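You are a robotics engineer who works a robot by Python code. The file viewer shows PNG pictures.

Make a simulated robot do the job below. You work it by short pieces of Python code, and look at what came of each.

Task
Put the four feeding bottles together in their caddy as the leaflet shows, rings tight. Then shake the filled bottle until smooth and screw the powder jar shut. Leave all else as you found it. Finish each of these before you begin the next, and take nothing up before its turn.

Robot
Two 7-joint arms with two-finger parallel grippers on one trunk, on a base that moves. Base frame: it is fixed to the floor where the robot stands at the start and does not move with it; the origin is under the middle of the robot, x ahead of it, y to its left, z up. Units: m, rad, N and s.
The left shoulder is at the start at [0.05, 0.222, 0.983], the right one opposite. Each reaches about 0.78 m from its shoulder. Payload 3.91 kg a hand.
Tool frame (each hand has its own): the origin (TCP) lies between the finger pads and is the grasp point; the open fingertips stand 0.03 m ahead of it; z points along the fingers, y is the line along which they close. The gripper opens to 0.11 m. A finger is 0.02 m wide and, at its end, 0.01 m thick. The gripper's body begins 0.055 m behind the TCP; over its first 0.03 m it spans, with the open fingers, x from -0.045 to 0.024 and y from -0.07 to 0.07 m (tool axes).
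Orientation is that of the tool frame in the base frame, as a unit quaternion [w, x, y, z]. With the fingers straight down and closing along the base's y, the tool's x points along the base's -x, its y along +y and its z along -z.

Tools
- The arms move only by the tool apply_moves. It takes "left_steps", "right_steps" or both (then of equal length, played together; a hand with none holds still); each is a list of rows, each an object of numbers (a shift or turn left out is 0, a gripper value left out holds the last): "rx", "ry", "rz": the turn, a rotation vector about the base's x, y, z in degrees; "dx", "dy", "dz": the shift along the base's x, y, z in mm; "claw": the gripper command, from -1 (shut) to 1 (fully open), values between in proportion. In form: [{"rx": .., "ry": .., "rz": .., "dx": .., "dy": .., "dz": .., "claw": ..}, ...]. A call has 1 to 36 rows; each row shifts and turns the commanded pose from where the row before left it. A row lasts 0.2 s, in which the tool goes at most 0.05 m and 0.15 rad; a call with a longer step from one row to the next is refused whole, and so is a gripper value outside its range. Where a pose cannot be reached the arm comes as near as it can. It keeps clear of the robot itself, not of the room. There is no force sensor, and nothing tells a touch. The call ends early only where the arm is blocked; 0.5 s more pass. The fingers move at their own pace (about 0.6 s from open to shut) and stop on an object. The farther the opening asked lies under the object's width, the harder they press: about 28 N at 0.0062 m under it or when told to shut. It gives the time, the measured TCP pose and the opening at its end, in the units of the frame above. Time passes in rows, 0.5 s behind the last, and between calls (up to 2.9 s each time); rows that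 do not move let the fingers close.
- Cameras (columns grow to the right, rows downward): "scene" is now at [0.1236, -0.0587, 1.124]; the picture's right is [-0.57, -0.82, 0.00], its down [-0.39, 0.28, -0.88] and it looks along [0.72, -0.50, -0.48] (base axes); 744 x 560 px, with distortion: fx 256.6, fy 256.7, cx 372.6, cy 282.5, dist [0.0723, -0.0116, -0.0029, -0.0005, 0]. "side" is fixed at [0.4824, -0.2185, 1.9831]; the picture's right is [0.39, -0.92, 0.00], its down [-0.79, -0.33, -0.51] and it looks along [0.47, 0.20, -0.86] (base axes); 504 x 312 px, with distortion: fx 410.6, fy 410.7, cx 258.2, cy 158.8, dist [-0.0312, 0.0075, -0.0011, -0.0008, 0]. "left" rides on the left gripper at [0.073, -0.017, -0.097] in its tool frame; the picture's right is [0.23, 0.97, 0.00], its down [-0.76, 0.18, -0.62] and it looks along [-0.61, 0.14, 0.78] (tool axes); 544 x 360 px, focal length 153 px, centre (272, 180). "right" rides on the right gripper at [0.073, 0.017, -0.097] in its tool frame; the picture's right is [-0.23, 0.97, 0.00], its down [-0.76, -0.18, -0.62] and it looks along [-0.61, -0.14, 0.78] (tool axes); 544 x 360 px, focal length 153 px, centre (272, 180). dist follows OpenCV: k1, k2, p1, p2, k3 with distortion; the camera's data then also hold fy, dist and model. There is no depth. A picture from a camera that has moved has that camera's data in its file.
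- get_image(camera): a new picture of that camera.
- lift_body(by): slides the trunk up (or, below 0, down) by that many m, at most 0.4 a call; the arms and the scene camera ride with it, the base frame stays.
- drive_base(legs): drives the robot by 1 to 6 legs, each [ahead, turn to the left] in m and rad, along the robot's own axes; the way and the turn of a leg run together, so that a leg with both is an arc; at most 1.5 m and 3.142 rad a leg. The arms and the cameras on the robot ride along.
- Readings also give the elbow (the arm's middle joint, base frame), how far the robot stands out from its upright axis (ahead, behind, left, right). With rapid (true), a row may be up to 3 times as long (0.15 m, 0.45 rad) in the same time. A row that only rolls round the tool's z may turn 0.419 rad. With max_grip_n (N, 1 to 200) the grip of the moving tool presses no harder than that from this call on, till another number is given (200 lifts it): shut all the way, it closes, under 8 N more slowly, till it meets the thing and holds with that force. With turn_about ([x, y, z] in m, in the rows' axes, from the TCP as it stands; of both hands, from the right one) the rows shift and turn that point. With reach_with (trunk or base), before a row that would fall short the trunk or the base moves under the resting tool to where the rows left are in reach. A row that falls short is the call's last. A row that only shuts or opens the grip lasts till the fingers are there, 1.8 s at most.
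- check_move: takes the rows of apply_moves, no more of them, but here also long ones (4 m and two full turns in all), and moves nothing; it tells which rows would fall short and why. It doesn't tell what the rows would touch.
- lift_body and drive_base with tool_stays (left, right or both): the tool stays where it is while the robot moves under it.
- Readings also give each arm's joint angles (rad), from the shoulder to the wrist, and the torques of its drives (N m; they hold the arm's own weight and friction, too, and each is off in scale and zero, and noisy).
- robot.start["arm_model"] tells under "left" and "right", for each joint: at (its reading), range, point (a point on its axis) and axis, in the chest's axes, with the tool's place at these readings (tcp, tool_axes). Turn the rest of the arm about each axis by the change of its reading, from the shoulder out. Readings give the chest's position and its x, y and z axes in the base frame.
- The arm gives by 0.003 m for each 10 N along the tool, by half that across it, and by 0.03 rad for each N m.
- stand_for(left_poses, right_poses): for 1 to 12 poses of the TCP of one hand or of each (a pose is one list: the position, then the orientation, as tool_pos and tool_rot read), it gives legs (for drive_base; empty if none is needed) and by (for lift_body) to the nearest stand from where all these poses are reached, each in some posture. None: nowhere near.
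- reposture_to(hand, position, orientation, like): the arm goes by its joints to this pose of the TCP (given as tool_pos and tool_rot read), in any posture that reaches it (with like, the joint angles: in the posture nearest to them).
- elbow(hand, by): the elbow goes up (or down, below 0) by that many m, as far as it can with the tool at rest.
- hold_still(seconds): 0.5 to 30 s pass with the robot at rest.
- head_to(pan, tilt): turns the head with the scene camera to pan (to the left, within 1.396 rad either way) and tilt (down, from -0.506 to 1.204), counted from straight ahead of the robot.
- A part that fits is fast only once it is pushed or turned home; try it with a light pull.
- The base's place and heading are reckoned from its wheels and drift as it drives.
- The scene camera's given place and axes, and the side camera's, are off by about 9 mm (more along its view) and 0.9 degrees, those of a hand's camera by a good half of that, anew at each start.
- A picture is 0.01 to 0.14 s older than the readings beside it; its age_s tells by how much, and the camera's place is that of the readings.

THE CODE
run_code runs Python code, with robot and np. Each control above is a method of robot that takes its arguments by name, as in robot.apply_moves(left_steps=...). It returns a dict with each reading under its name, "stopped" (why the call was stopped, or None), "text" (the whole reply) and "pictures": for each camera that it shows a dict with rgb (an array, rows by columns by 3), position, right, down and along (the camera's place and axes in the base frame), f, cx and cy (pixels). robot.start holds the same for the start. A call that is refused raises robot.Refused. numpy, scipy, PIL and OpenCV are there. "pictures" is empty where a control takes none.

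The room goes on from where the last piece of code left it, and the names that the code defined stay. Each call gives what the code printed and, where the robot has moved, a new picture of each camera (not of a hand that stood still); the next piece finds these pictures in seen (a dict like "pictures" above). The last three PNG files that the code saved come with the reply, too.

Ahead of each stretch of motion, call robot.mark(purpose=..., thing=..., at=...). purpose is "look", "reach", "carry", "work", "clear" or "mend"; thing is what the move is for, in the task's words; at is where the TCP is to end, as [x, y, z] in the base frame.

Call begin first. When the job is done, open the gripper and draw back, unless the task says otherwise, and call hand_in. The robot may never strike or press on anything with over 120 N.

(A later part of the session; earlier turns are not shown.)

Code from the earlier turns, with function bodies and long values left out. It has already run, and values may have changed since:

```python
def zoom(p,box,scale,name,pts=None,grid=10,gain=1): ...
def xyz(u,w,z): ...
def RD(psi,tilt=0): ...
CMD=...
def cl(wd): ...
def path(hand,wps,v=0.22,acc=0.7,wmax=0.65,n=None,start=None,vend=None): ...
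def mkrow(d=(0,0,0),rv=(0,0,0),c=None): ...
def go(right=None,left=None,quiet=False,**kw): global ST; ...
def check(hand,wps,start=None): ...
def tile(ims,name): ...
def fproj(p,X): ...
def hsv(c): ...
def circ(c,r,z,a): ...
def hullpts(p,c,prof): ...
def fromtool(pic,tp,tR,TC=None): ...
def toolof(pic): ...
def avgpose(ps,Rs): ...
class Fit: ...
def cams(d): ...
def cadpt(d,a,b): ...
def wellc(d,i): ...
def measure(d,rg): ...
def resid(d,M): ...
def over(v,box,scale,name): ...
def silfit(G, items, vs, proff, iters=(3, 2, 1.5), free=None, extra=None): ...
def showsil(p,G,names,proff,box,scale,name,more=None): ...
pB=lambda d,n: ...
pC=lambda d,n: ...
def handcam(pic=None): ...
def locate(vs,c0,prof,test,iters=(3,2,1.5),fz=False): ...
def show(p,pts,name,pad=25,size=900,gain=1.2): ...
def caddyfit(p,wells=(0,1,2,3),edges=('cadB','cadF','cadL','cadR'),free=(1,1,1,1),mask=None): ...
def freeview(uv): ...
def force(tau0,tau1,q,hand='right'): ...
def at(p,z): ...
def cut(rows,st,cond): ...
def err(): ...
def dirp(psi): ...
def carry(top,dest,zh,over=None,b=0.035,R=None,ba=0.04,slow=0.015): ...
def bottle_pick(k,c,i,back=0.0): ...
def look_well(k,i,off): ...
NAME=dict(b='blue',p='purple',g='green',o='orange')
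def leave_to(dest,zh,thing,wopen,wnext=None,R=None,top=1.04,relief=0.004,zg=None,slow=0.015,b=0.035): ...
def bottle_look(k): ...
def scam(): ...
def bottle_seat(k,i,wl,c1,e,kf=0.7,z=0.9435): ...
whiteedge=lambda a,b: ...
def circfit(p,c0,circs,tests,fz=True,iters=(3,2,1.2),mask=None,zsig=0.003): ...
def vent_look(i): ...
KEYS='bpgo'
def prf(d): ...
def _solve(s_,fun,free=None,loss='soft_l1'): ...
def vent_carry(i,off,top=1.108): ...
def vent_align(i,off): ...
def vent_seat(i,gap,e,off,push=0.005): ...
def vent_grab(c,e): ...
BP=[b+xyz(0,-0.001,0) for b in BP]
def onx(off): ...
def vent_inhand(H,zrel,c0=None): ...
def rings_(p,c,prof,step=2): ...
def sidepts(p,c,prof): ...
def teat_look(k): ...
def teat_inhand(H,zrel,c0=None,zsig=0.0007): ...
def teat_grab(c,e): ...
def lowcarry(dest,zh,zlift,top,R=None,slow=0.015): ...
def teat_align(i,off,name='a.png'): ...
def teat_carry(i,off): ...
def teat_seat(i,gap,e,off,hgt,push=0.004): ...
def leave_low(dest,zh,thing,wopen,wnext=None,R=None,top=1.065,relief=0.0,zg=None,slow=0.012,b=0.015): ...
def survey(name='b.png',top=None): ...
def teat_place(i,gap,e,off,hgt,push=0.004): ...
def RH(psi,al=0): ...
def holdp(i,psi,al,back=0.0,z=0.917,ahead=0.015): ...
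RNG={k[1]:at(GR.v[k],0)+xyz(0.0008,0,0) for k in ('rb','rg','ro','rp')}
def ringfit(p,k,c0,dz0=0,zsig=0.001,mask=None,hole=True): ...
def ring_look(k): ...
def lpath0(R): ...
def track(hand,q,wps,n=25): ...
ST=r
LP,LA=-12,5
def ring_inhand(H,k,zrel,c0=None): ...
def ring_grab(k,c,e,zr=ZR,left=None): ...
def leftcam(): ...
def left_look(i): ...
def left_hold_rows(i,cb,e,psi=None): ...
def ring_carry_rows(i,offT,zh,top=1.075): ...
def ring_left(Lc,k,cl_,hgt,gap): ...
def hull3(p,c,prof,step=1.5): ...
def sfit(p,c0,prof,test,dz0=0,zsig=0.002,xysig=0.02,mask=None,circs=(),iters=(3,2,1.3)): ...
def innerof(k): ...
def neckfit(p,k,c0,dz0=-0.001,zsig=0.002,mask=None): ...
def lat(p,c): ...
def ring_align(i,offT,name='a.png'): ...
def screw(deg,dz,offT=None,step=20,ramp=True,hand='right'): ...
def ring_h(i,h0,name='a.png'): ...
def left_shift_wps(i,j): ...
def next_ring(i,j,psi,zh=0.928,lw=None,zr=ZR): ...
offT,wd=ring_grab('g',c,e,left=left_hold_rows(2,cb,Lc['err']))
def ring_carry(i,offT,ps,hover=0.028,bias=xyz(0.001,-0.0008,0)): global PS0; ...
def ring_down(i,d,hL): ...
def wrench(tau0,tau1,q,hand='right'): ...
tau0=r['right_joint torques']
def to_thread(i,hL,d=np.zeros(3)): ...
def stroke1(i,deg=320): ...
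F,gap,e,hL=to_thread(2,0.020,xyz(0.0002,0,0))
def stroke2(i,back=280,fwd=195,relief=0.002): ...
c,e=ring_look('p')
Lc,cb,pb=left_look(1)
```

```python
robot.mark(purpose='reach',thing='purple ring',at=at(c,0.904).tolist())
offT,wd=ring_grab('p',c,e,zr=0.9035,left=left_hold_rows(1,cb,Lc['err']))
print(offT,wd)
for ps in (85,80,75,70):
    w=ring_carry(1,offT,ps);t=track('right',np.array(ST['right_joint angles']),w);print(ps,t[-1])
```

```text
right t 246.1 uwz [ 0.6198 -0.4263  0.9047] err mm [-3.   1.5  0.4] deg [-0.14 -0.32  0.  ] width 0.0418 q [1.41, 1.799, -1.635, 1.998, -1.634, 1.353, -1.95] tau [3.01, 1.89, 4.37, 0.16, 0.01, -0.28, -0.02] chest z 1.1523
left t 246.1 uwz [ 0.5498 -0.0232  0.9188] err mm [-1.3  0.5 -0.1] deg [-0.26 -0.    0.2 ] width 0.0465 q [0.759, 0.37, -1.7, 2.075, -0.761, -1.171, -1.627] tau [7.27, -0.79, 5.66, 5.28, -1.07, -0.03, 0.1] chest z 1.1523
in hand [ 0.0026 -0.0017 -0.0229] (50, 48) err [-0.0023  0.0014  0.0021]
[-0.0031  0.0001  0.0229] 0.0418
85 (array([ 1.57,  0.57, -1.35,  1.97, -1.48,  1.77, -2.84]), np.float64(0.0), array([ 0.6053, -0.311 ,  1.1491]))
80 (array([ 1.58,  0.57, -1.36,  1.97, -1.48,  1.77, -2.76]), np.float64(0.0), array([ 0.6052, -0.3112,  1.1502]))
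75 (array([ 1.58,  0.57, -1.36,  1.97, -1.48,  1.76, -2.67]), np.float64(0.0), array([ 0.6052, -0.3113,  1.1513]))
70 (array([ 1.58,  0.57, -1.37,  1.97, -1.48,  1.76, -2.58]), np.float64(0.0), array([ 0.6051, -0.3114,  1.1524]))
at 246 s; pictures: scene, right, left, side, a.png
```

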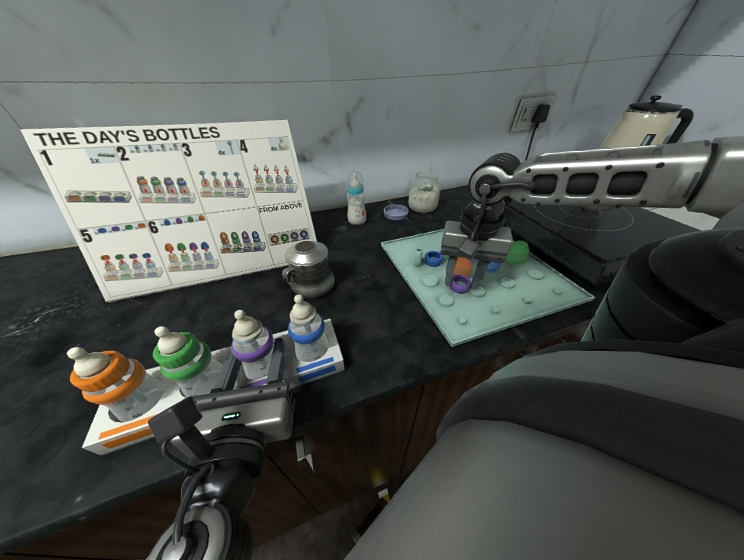

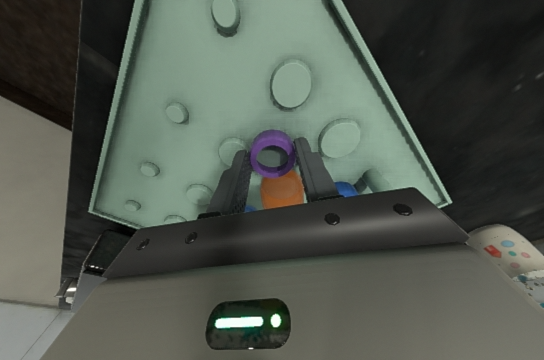

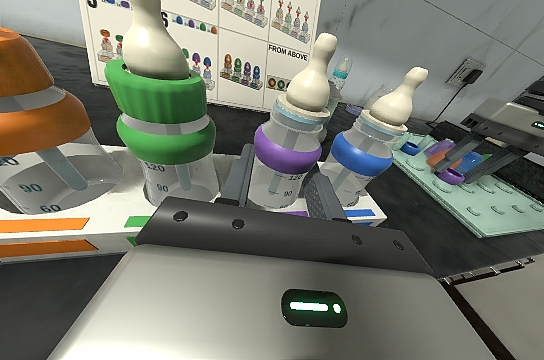

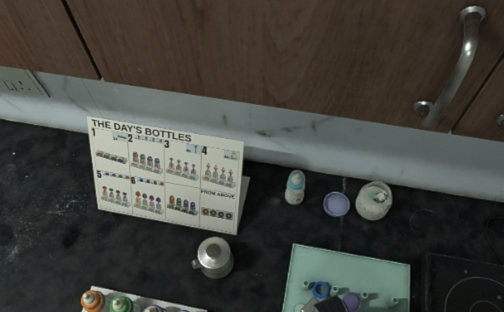

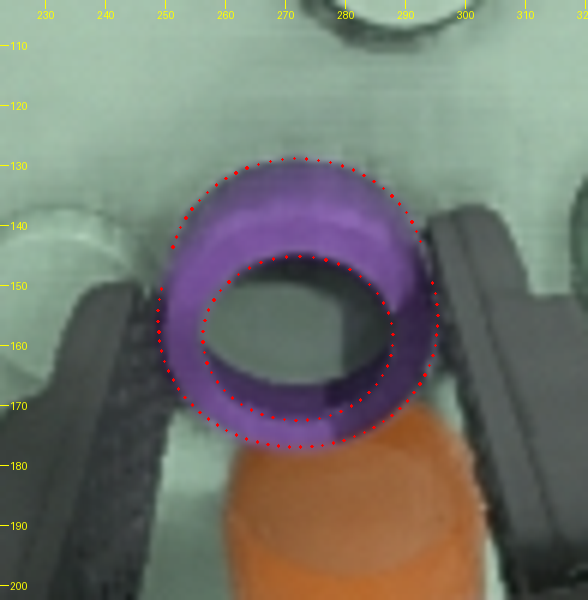

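```python
offT=np.array([-0.0026,0.0001,0.022])
w=ring_carry(1,offT,79,hover=0.029,bias=xyz(0.0022,-0.0004,0))
robot.mark(purpose='carry',thing='purple ring',at=(w[-1]['p']-[0,0,0.016]).tolist())
r=go(path('right',w));tau0=r['right_joint torques']
gap,e,hL=ring_align(1,offT)
def joint_zoom(i,h,name='b.png'):
    Lc=leftcam();k=KEYS[i]
    cl_,pl,nl=neckfit(Lc,k,BP[i]-Lc['err'],-0.001-Lc['err'][2],zsig=0.002,mask=lambda uv:uv[:,1]>138)
    A2=np.linspace(0,2*np.pi,90)
    pts=np.vstack([fproj(Lc,circ(cl_[:2],r_,z_+cl_[2],A2)) for r_,z_ in [(0.018,0.9685),(0.018,0.972),(0.021,0.9675+h-0.0185)]])
    a=np.floor(pts.min(0)).astype(int)-8;b=np.ceil(pts.max(0)).astype(int)+8
    pr=robot.get_image(camera='right')['pictures']['right']
    tile([zoom(Lc,(a[0],a[1],b[0],b[1]),12,name,pts=pts,gain=1.1),zoom(pr,(245,125,300,190),9,name,gain=1.8)],name)
joint_zoom(1,hL)
```

```text
right t 250.9 uwz [ 0.565  -0.029   1.0177] err mm [-1.8  1.2 -0.8] deg [ 0.22 -0.13 -0.08] width 0.0418 q [1.623, 0.574, -1.435, 1.97, -1.468, 1.703, -2.742] tau [11.89, 0.99, 5.78, -0.37, 0.0, -0.05, 0.03] chest z 1.1507
right [-0.0019  0.001 ] 0.0297 [48, 20] left [ 0.0007 -0.0014] 0.0284 [64] err [-0.0015  0.0012 -0.0006] GAP [-0.0022 -0.0001]
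at 251 s; pictures: scene, right, side, a.png, b.png
```

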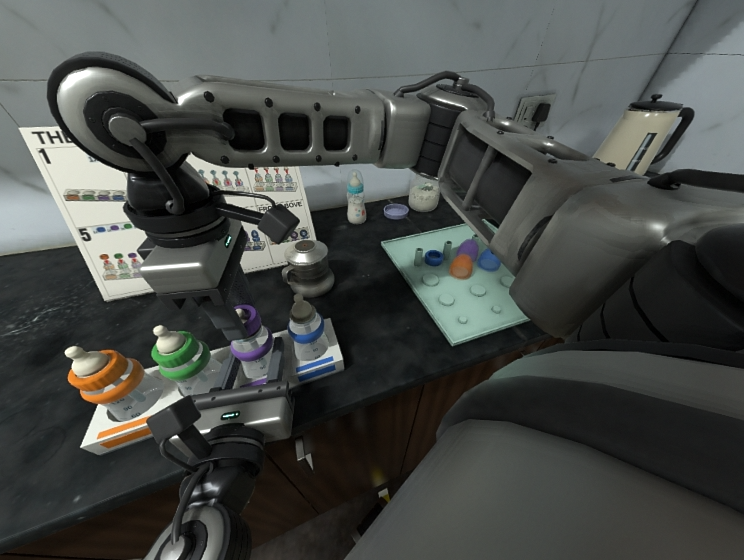

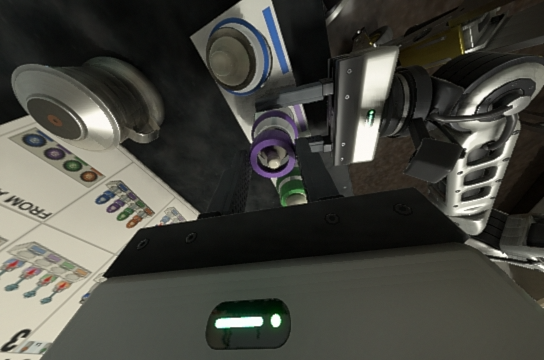

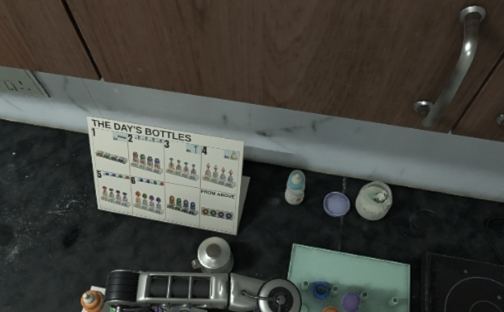

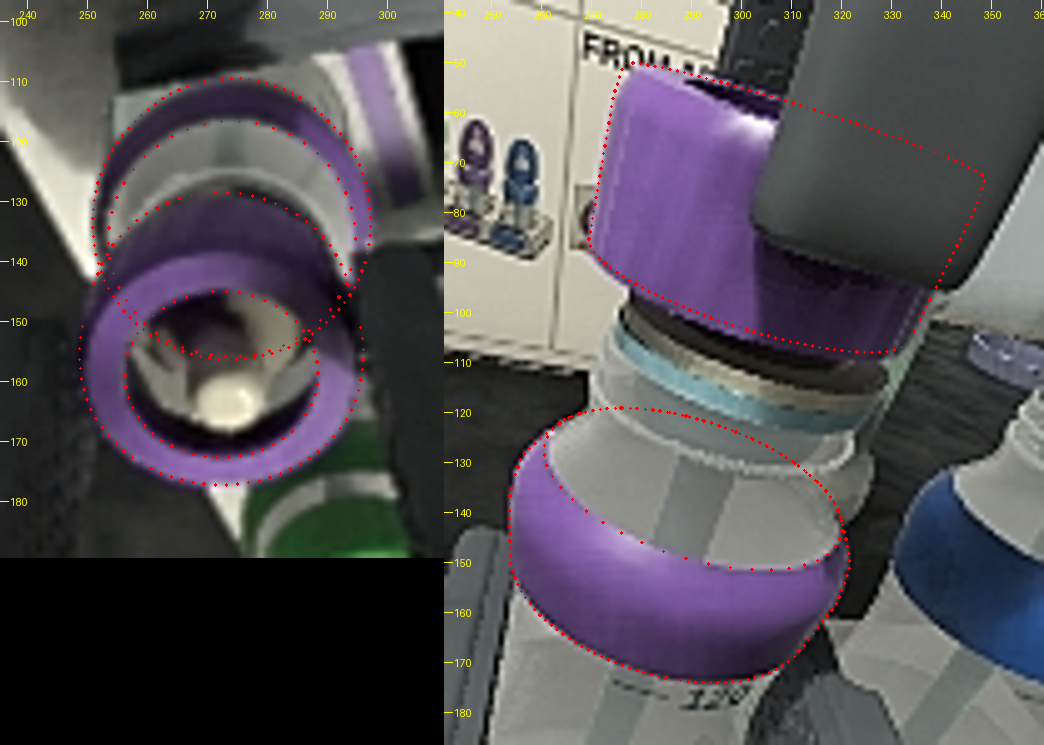

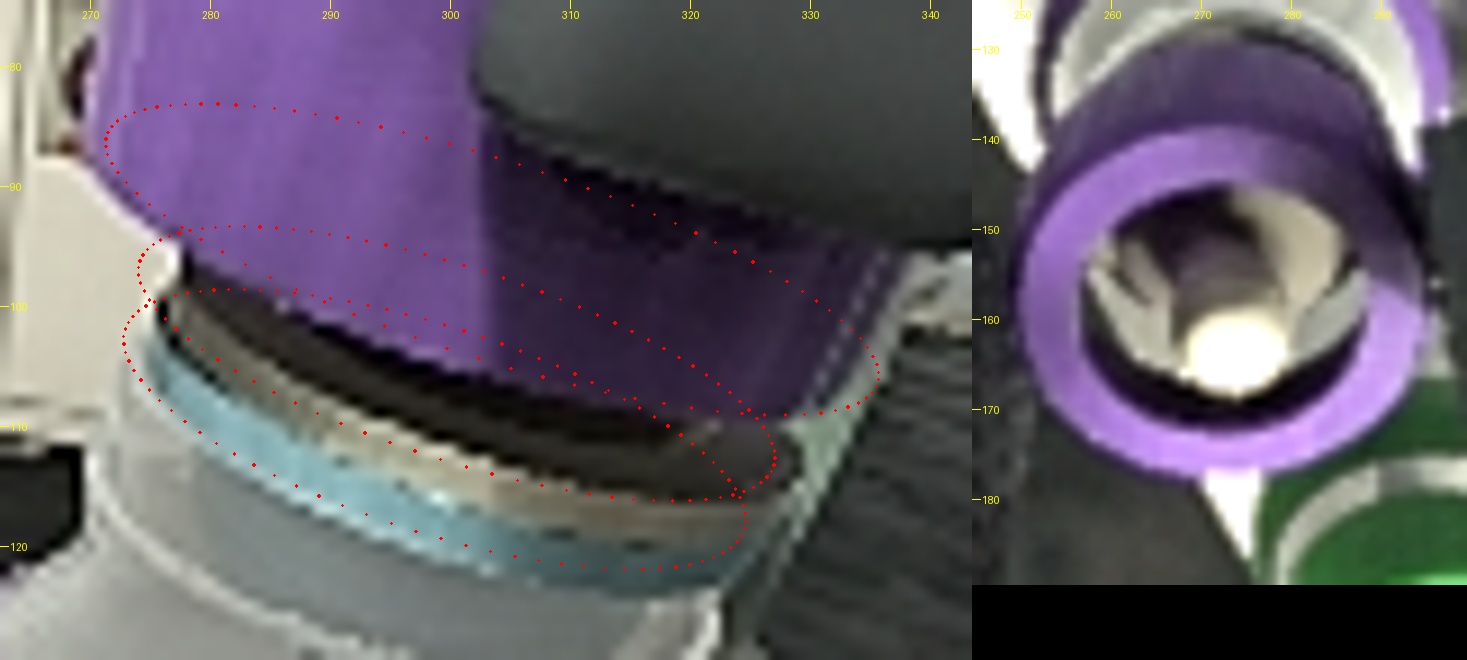

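```python
d=xyz(-0.0021,-0.0012,0)
r=go([mkrow(d*0.6+[0,0,-0.0005]),mkrow(d*0.4+[0,0,-0.0008])]);tau0=r['right_joint torques']
gap,e,hL=ring_align(1,offT);joint_zoom(1,hL)
```

```text
right t 251.5 uwz [ 0.5626 -0.0301  1.0157] err mm [-2.1  1.3 -1.5] deg [ 0.22 -0.13 -0.08] width 0.0418 q [1.621, 0.578, -1.435, 1.983, -1.468, 1.7, -2.731] tau [12.03, 0.92, 5.79, -0.48, 0.08, 0.04, -0.02] chest z 1.1507
right [0.0009 0.0021] 0.0285 [49, 19] left [ 0.0023 -0.0002] 0.0268 [68] err [-0.0017  0.0009 -0.0007] GAP [0.0004 0.0008]
at 252 s; pictures: scene, side, a.png, b.png
```

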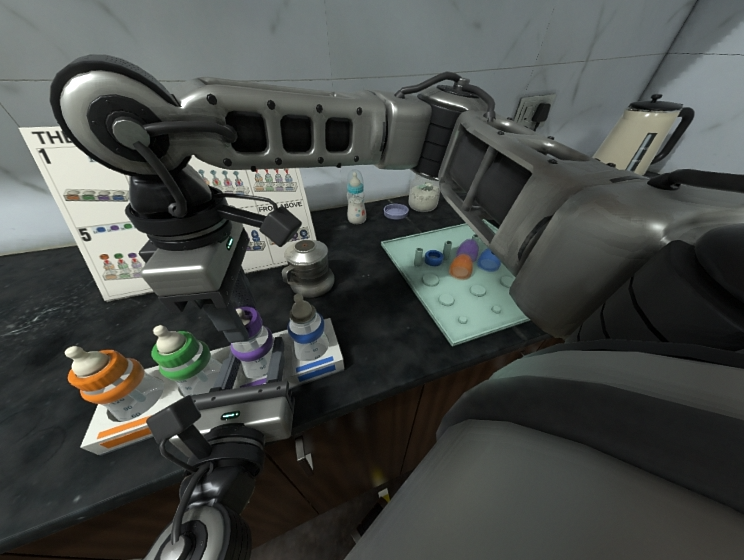

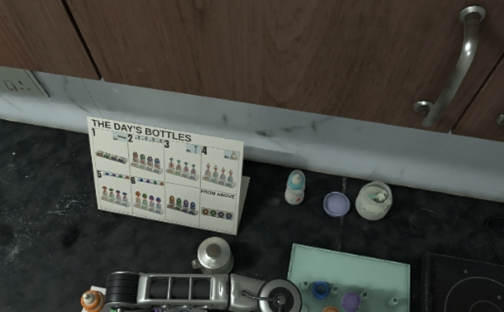

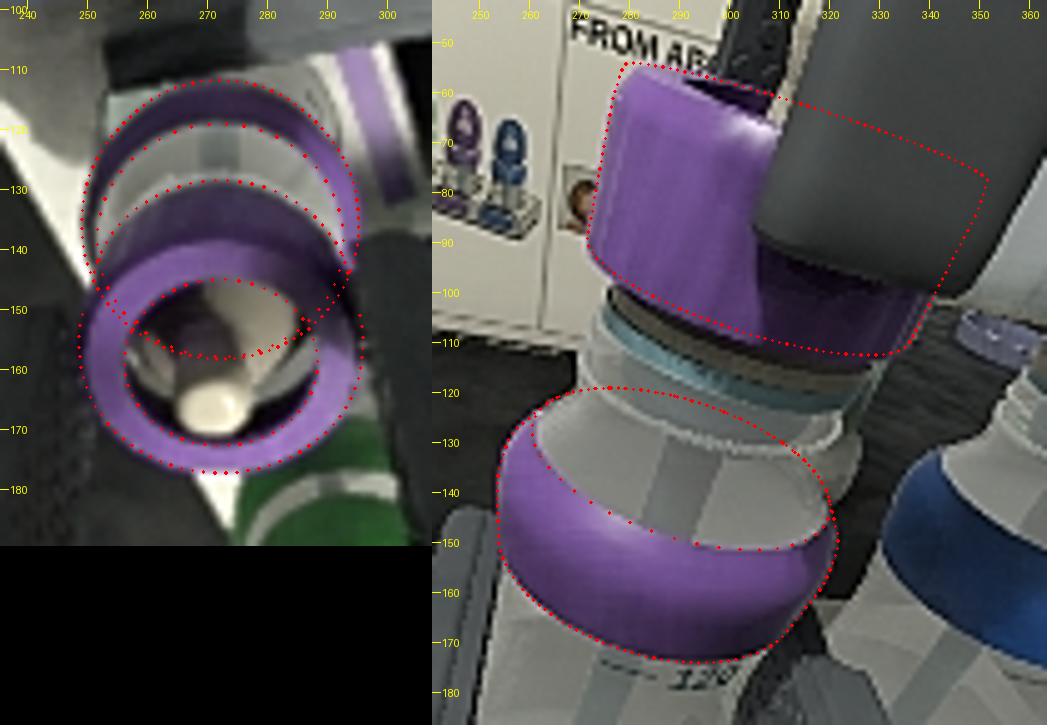

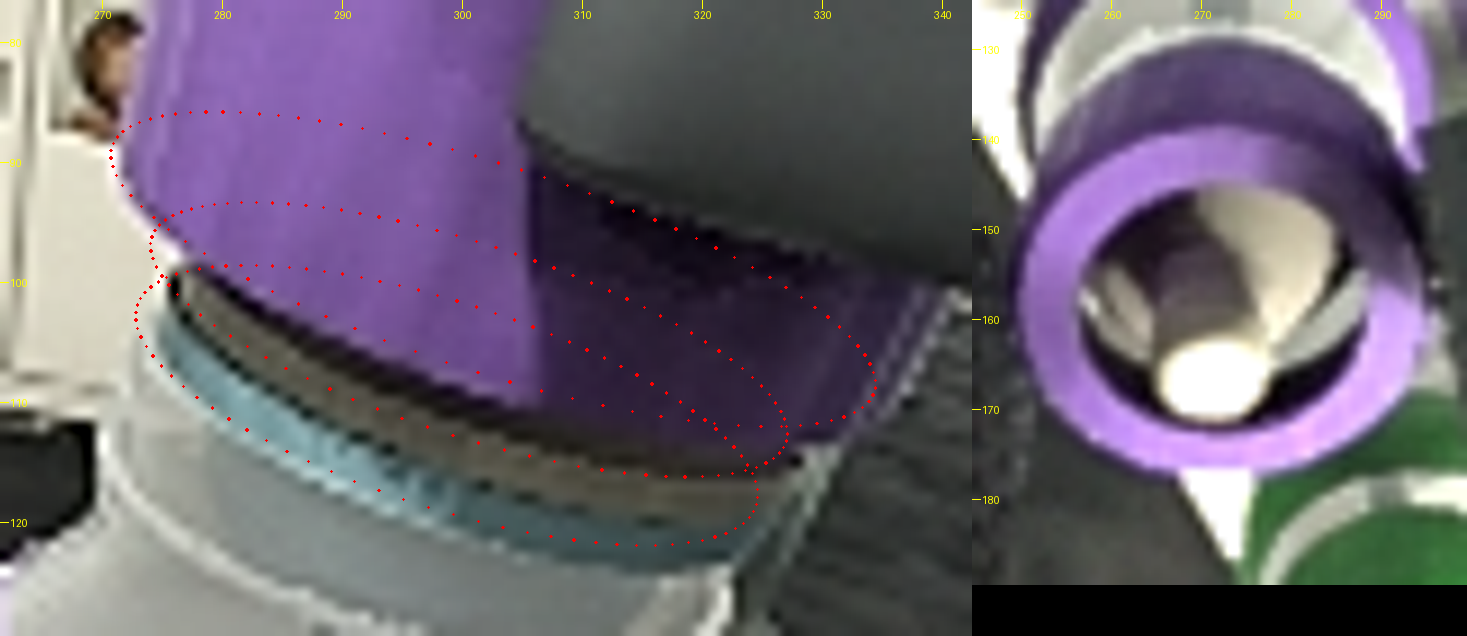

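```python
r=go([mkrow(xyz(0.0005,-0.0005,-0.0005)),mkrow((0,0,-0.002)),mkrow((0,0,-0.002)),mkrow((0,0,-0.002))])
F=force(tau0,r['right_joint torques'],r['right_joint angles']);print('F',F)
gap,e,hL=ring_align(1,offT);joint_zoom(1,hL)
```

```text
right t 252.7 uwz [ 0.5628 -0.0312  1.0096] err mm [-2.4  0.7 -1.1] deg [ 0.22 -0.13 -0.08] width 0.0418 q [1.609, 0.581, -1.442, 1.99, -1.482, 1.691, -2.731] tau [11.92, 0.97, 5.74, -0.27, 0.0, -0.02, -0.04] chest z 1.1507
F [-0.49   -0.757  -0.6885]
right [0.0011 0.0026] 0.0227 [48, 18] left [0.0029 0.0003] 0.0208 [85] err [-0.0025  0.0008 -0.0006] GAP [0.0007 0.0014]
at 253 s; pictures: scene, right, side, a.png, b.png
```

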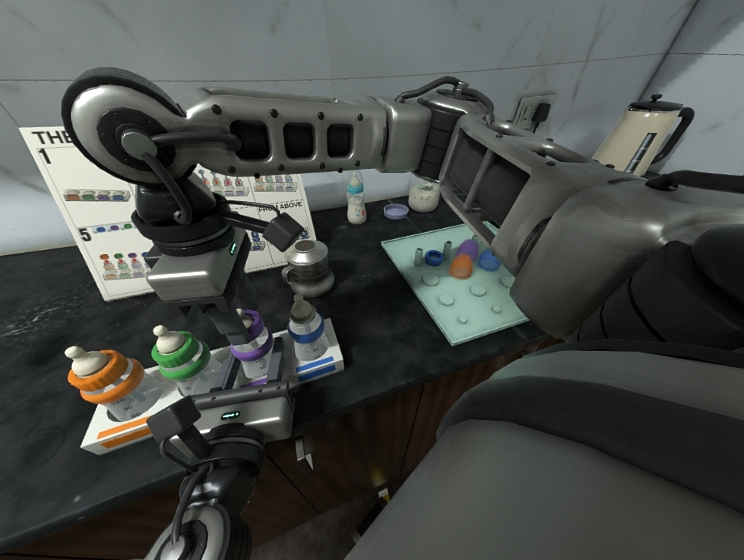

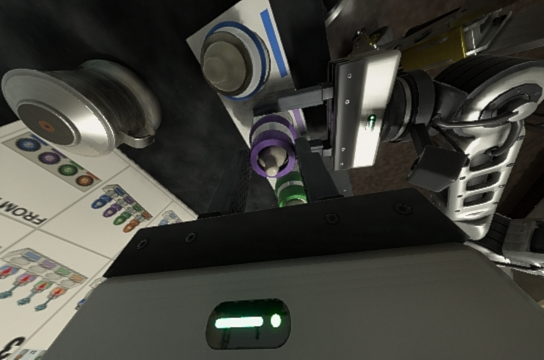

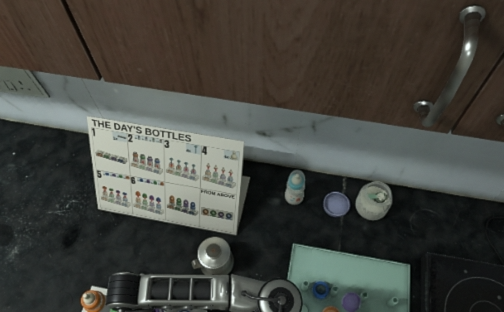

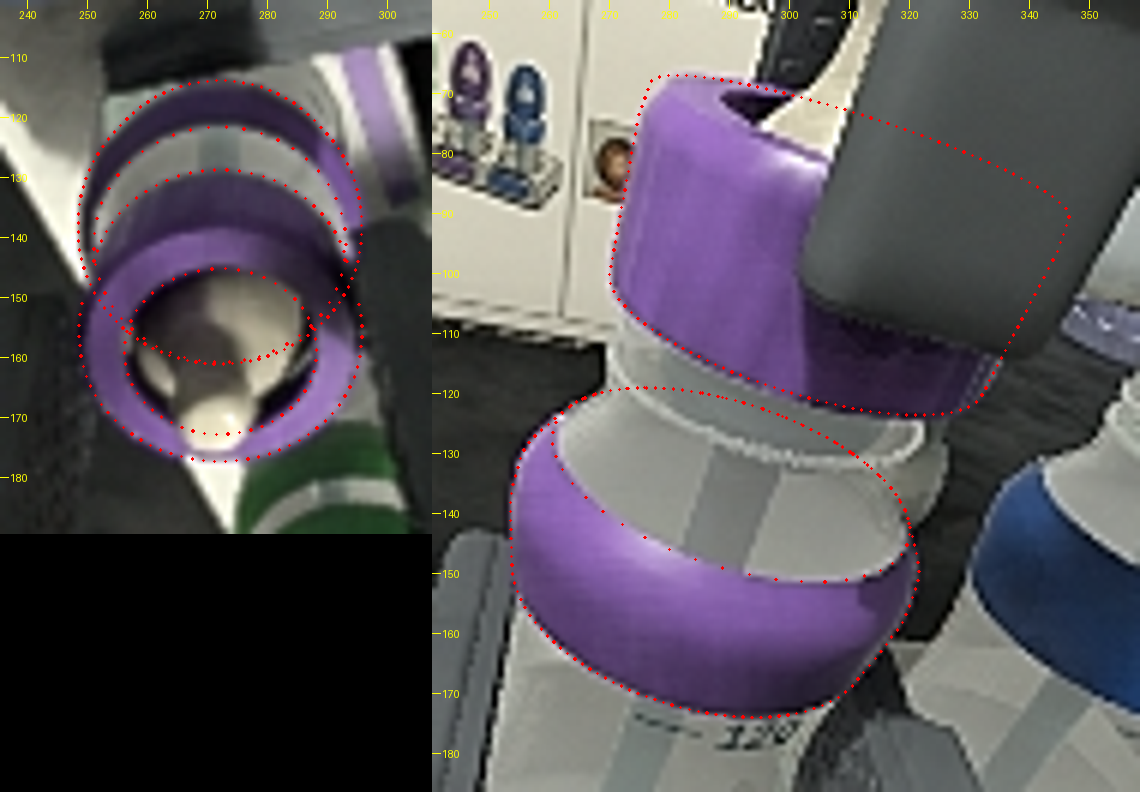

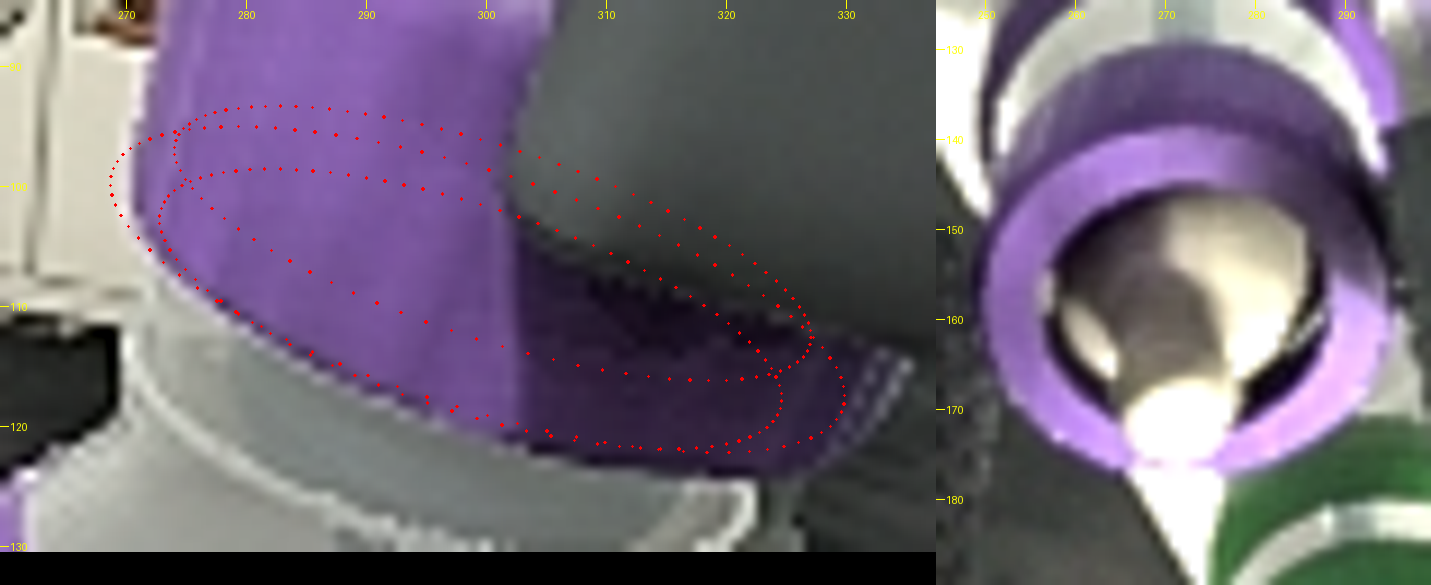

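```python
r=go([mkrow(xyz(0.0003,0.001,-0.0003)),mkrow((0,0,-0.0015)),mkrow((0,0,-0.002))])
F=force(tau0,r['right_joint torques'],r['right_joint angles']);print('F',F)
offT[2]+=0.001
gap,e,hL=ring_align(1,offT)
if F[2]>-4 and hL<0.0185:
    F,gap,e,hL=to_thread(1,hL)
    print(ST['right joints allow a turn about the tool\'s z of'])
```

```text
right t 253.6 uwz [ 0.5626 -0.0306  1.0073] err mm [-2.9  0.2  0.4] deg [ 0.32 -0.06 -0.08] width 0.0418 q [1.606, 0.583, -1.443, 1.988, -1.487, 1.688, -2.735] tau [11.09, 0.06, 3.97, -0.5, 0.04, 0.12, -0.08] chest z 1.1508
F [ 0.221   3.4386 -3.9856]
right [0.0005 0.0026] 0.0195 [47, 18] left [0.0027 0.0004] 0.0193 [85] err [-0.0025  0.0003  0.0014] GAP [0.0002 0.0016]
at 254 s; pictures: scene, side, a.png
```

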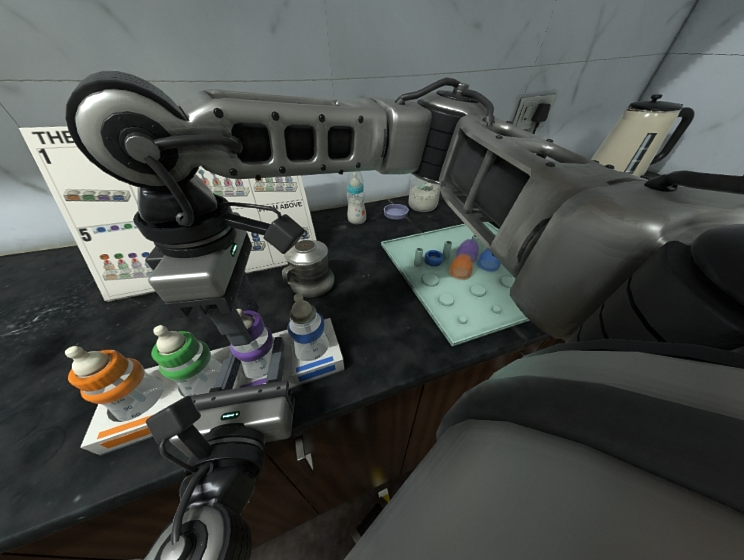

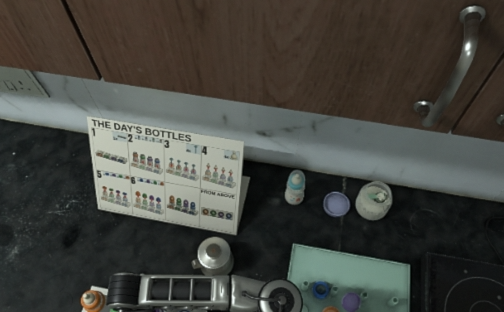

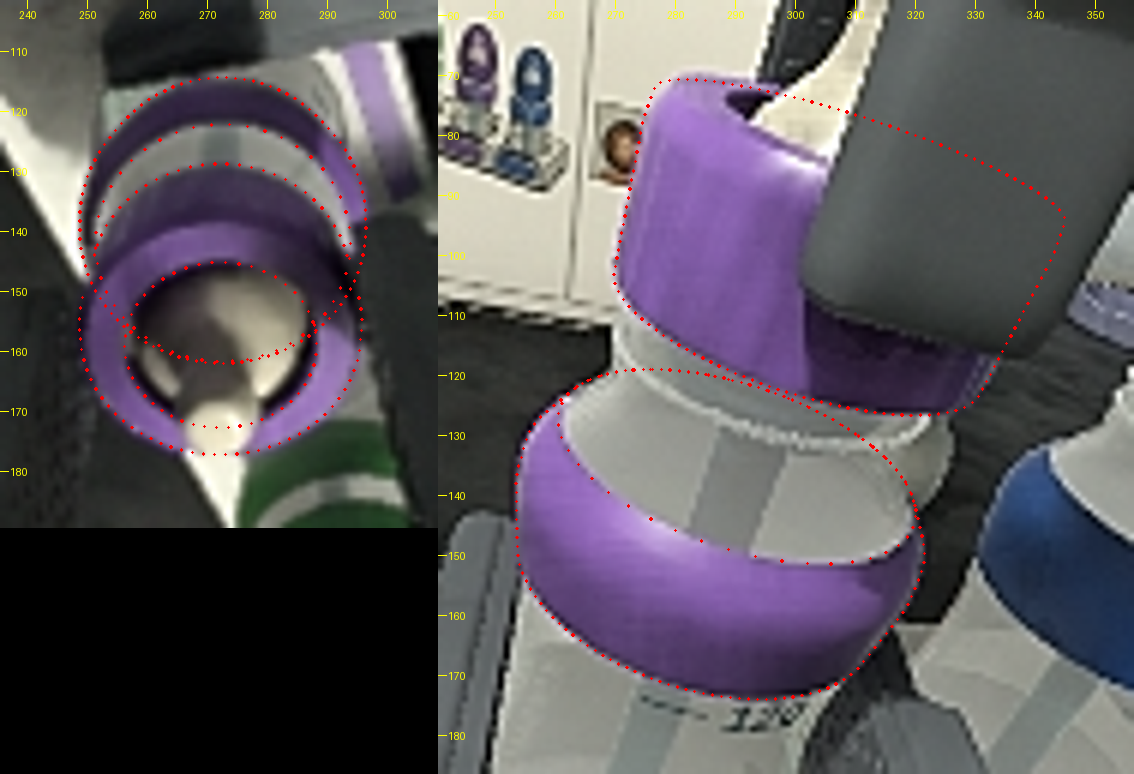

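```python
r=go([mkrow(xyz(0.0001,0.0007,0.0014)),mkrow(xyz(0,0.0002,0)),mkrow((0,0,-0.0015)),mkrow((0,0,-0.002))])
F=force(tau0,r['right_joint torques'],r['right_joint angles']);print('F',F)
gap,e,hL=ring_align(1,offT)
if F[2]>-4 and hL<0.0182:
    F,gap,e,hL=to_thread(1,hL)
    print(ST['right joints allow a turn about the tool\'s z of'])
```

```text
right t 254.7 uwz [ 0.5627 -0.0295  1.0047] err mm [-2.9  0.4 -0.1] deg [-0.16  0.03  0.08] width 0.0418 q [1.6, 0.574, -1.45, 1.979, -1.492, 1.688, -2.735] tau [12.01, 0.9, 5.77, -0.17, -0.03, -0.01, -0.04] chest z 1.1507
F [-0.8351 -0.8088 -0.5586]
right [0.0001 0.0012] 0.0164 [47, 18] left [ 0.0019 -0.001 ] 0.0156 [81] err [-0.0023  0.0005  0.0004] GAP [-0.0003  0.0001]
right t 255.8 uwz [ 0.5631 -0.0285  1.0025] err mm [-2.5  1.5  2.1] deg [-0.32  0.06  0.08] width 0.0418 q [1.593, 0.572, -1.456, 1.977, -1.499, 1.684, -2.737] tau [11.27, -0.18, 4.43, -0.62, -0.26, -0.29, 0.01] chest z 1.1508
F [ 0.1025  4.621  -4.2714]
right [0.0003 0.0015] 0.0136 [48, 17] left [ 0.0016 -0.0005] 0.0122 [71] err [-0.002   0.001   0.0018] GAP [-0.0002  0.0003]
[5.76, -0.175]
at 256 s; pictures: scene, right, side, a.png
```

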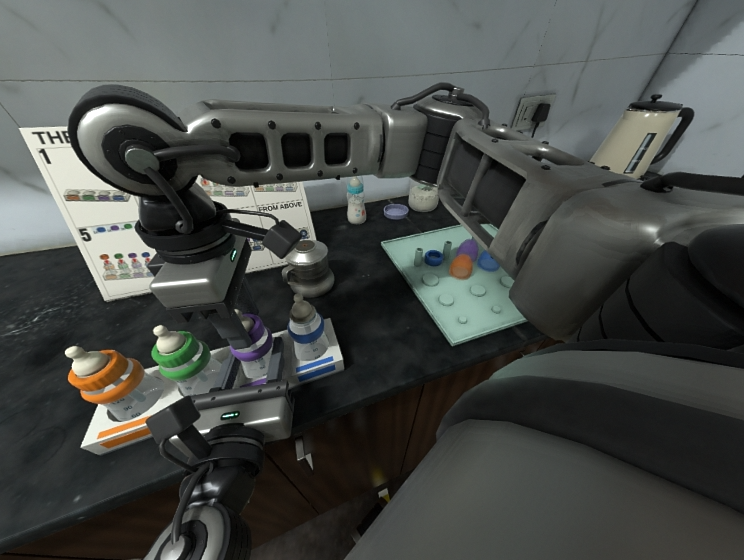

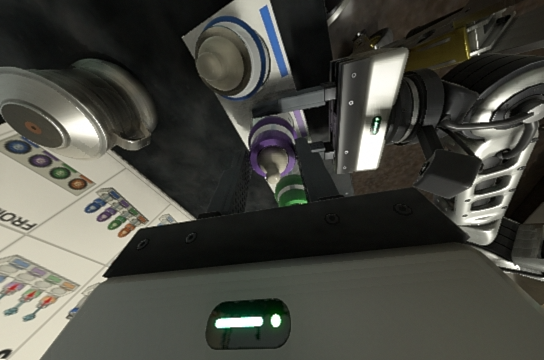

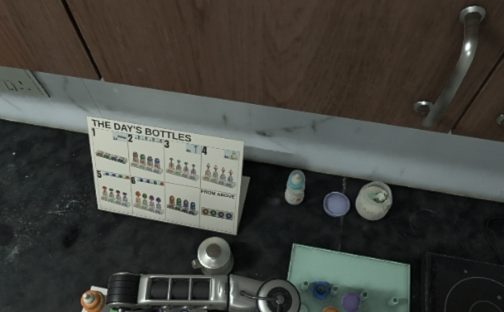

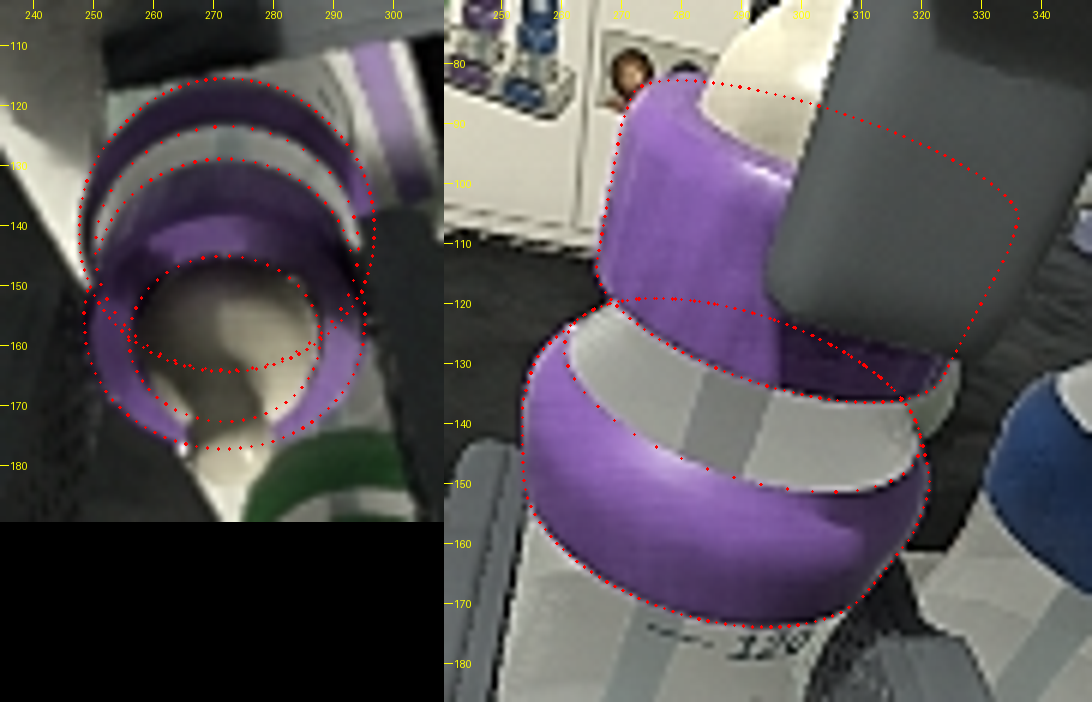

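```python
def stroke1(i,deg=320):
    robot.mark(purpose='work',thing=NAME[i]+' ring',at=(CMD['right'][0]+[0,0,-0.004]).tolist())
    r=go(screw(-deg,-0.0032*deg/320,offT+[0.0006,0,0],step=22))
    print('F',force(tau0,r['right_joint torques'],r['right_joint angles']),'left',r['left_joint torques'],r['left_width'])
    return ring_h(i,0.009,'b.png')[0]
stroke1(1)
```

```text
right t 259.6 uwz [ 0.5649 -0.0287  0.9988] err mm [-2.   1.   1.6] deg [ 0.07  0.09 -0.11] width 0.0418 q [1.721, 0.583, -1.606, 1.979, -1.436, 1.562, 2.834] tau [9.8, -0.5, 3.72, -0.77, 0.05, -0.07, 0.06] chest z 1.1491
F [ 0.8348  6.1089 -6.8819] left [7.26, -1.9, 5.27, 6.1, -1.22, 0.47, -0.06] 0.0466
ring top over lip 0.0086 gap [ 0.0008 -0.0003  0.    ] [72]
at 260 s; pictures: scene, right, side, b.png
```

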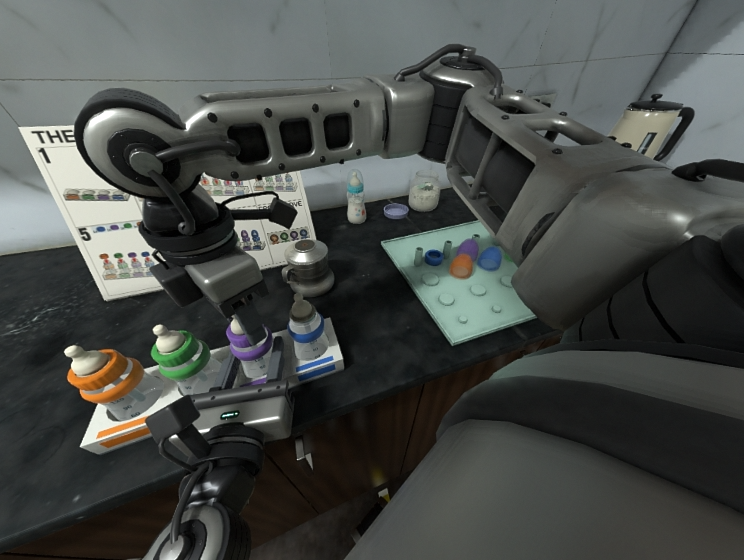

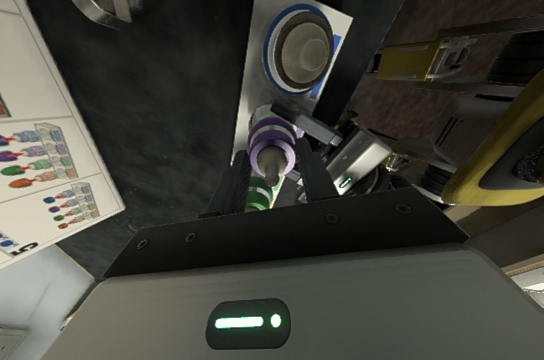

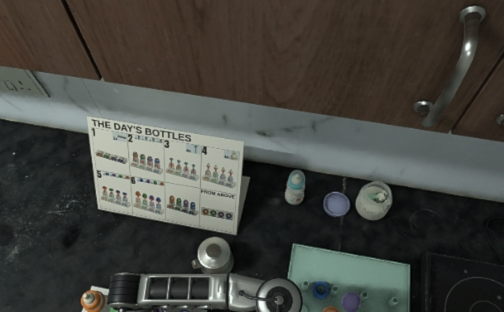

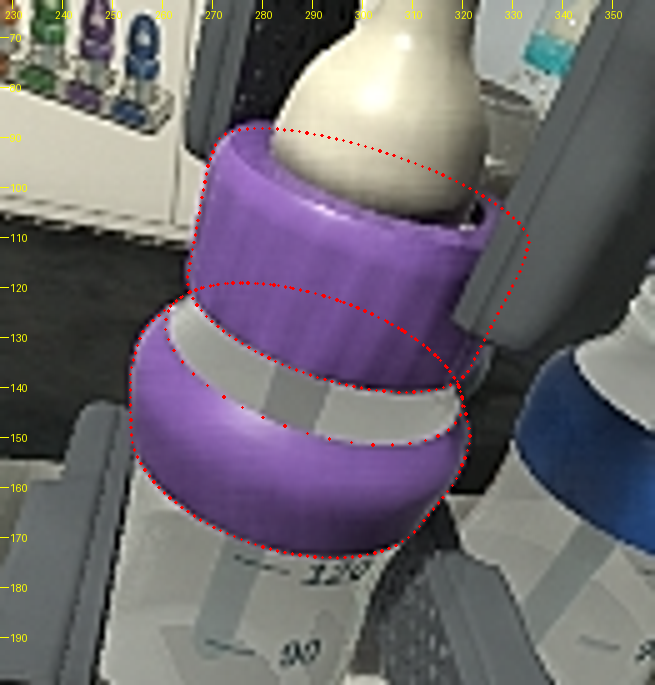

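```python
def stroke2(i,back=280,fwd=180,z=0.9905,d=None):
    robot.mark(purpose='work',thing=NAME[i]+' ring',at=at(CMD['right'][0],z-0.002).tolist())
    if d is None: d=at(CMD['right'][1].apply(offT+[0.0006,0,0]),0)
    rb=screw(back,z-CMD['right'][0][2],None,step=23)
    for r_ in rb: r_['dx']+=d[0]*1e3/len(rb);r_['dy']+=d[1]*1e3/len(rb)
    rows=[mkrow(c=cl(0.054)),mkrow()]+rb+[mkrow(c=cl(0.046)),mkrow(c=-1),mkrow()]
    rows2=screw(-fwd,-0.0018,None,step=22)
    r=go(rows+rows2)
    print('F',force(tau0,r['right_joint torques'],r['right_joint angles']),'left',r['left_joint torques'],r['left_width'])
    return ring_h(i,0.0075,'b.png')[0]
try: stroke2(1,d=at(CMD['right'][1].apply(offT+[0.0006,0,0]),0)+xyz(0,-0.0005,0))
except robot.Refused as ex: print(ex)
```

```text
right t 266.6 uwz [ 0.5645 -0.027   0.9902] err mm [-1.3  1.4  1.5] deg [ 0.03 -0.11  1.79] width 0.0418 q [1.632, 0.576, -1.546, 1.984, -1.503, 1.602, 1.075] tau [11.53, 0.45, 4.69, -0.63, 0.25, -0.15, 1.0] chest z 1.153
F [-3.309   2.6527 -2.3788] left [7.77, -0.18, 5.19, 4.57, -0.97, -0.97, 0.28] 0.047
ring top over lip 0.0075 gap [0.0007 0.0005 0.    ] [46]
at 267 s; pictures: scene, right, left, side, b.png
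```

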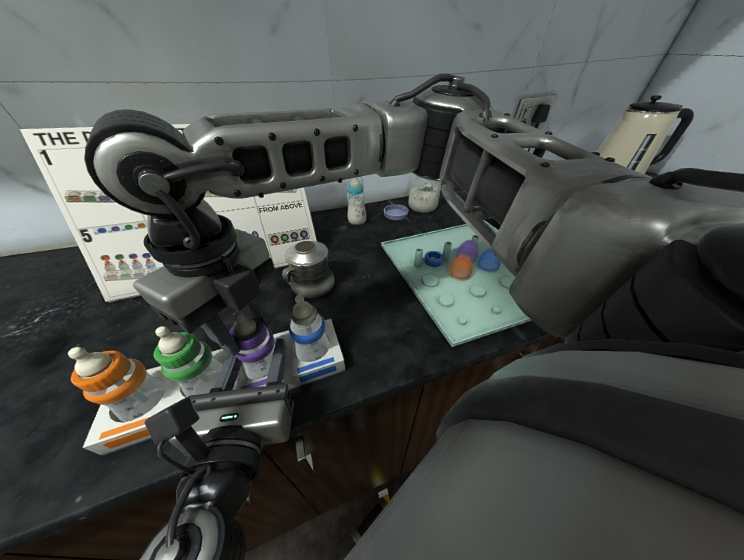

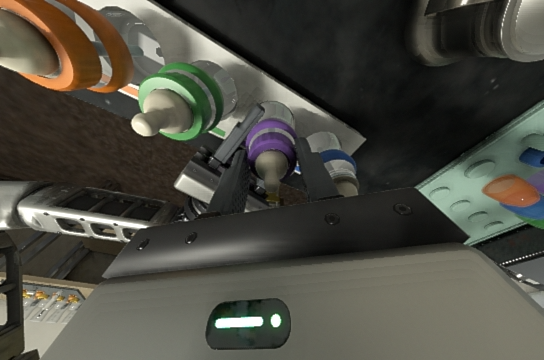

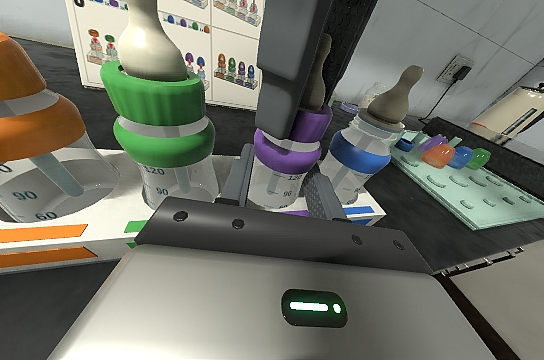

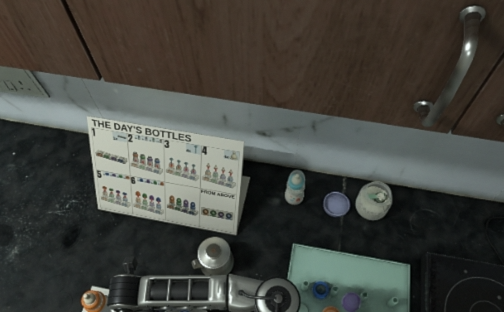

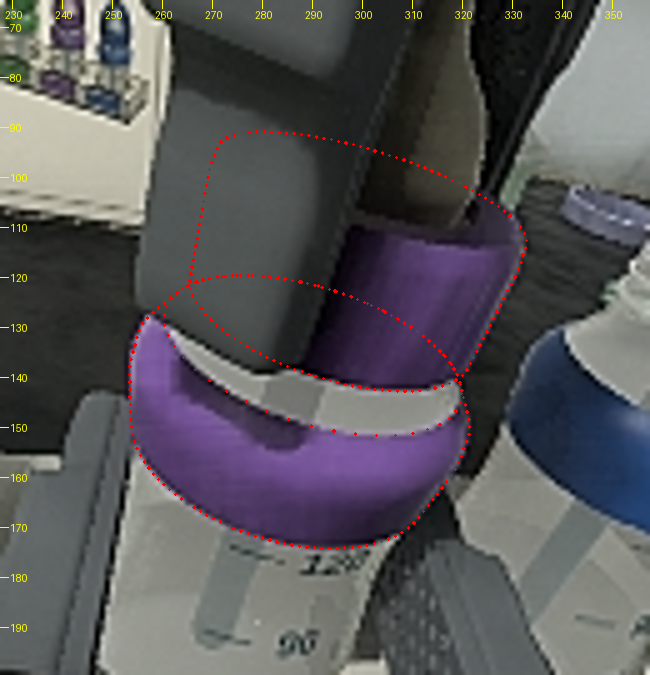

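```python
def mix(a,b,f): return a*(1-f)+b*f
for bk,bk2 in ((0.058,0.048),(0.056,0.046),(0.054,0.044)):
    lw=[dict(p=holdp(1,LP,LA,bk),b=0.012),dict(p=mix(holdp(1,LP,LA,bk),holdp(0,LP,LA,bk),0.65),b=0.02),dict(p=holdp(0,LP,LA,bk2))]
    print(bk,check('left',lw+[dict(p=holdp(0,LP,LA))]))
print(check('right',[dict(p=at(CMD['right'][0],1.065)),dict(p=at(RNG['b'],0.97),R=RD(-80)),dict(p=at(RNG['b'],0.899))]))
```

```text
0.058 every row is in reach
0.056 every row is in reach
0.054 every row is in reach
every row is in reach
at 267 s; pictures: scene, side
```

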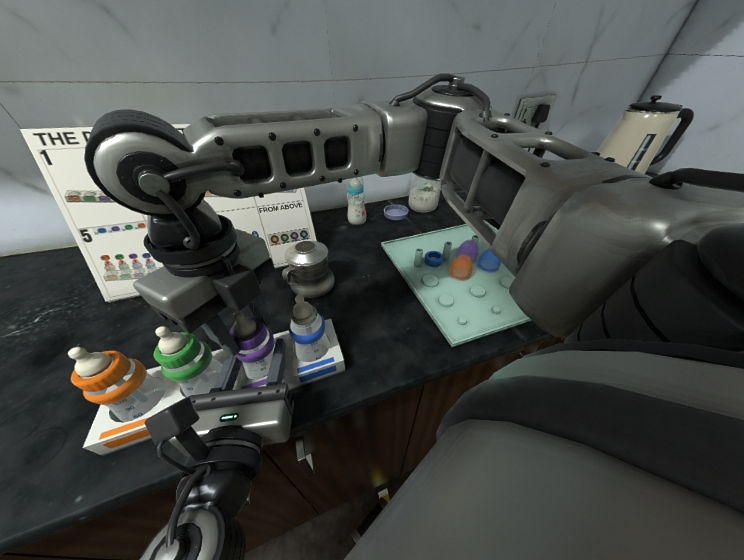

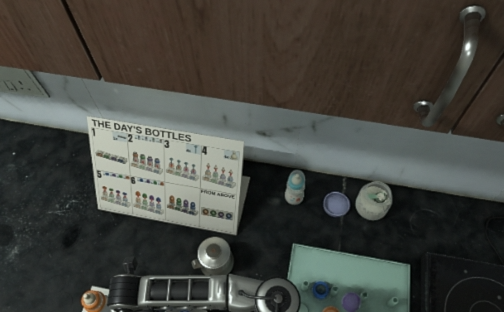

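```python
bk,bk2=0.056,0.046
lw=[dict(p=holdp(1,LP,LA,bk),b=0.012),dict(p=mix(holdp(1,LP,LA,bk),holdp(0,LP,LA,bk),0.65),b=0.02),dict(p=holdp(0,LP,LA,bk2))]
RNG['b']=RNG['b']+xyz(0.0012,-0.0006,0)
r=next_ring(1,0,-80,lw=lw)
c,e=ring_look('b')
Lc,cb,pb=left_look(0);show(Lc,pb,'b.png',pad=60,size=800,gain=1)
```

```text
17 13
right t 270.7 uwz [ 0.7201 -0.4193  0.9278] err mm [-2.6  2.6 -0.2] deg [0.   0.16 0.29] width 0.0555 q [1.349, 1.494, -1.447, 1.59, -1.588, 1.478, -1.278] tau [7.72, 2.66, 6.15, 0.05, 0.03, 0.04, 0.01] chest z 1.1534
left t 270.7 uwz [ 0.5063 -0.0882  0.9235] err mm [-0.9  1.6  1.2] deg [-0.11 -0.03  0.03] width 0.0622 q [0.644, 0.176, -1.763, 2.061, -0.841, -1.337, -1.744] tau [5.68, -2.2, 4.01, 5.41, -1.03, 0.07, 0.08] chest z 1.1534
ring [ 0.7227 -0.4224  0.0009] err [-0.0015  0.0026  0.0009] world [ 0.7212 -0.4199  0.0018] map [ 0.7226 -0.4219  0.    ] (68, 48)
left sees bottle [ 0.5677 -0.1031 -0.0025] [60, 21] err [-0.0007  0.0012  0.0018] map [ 0.5666 -0.1024  0.    ]
at 271 s; pictures: scene, right, left, side, a.png, b.png
```

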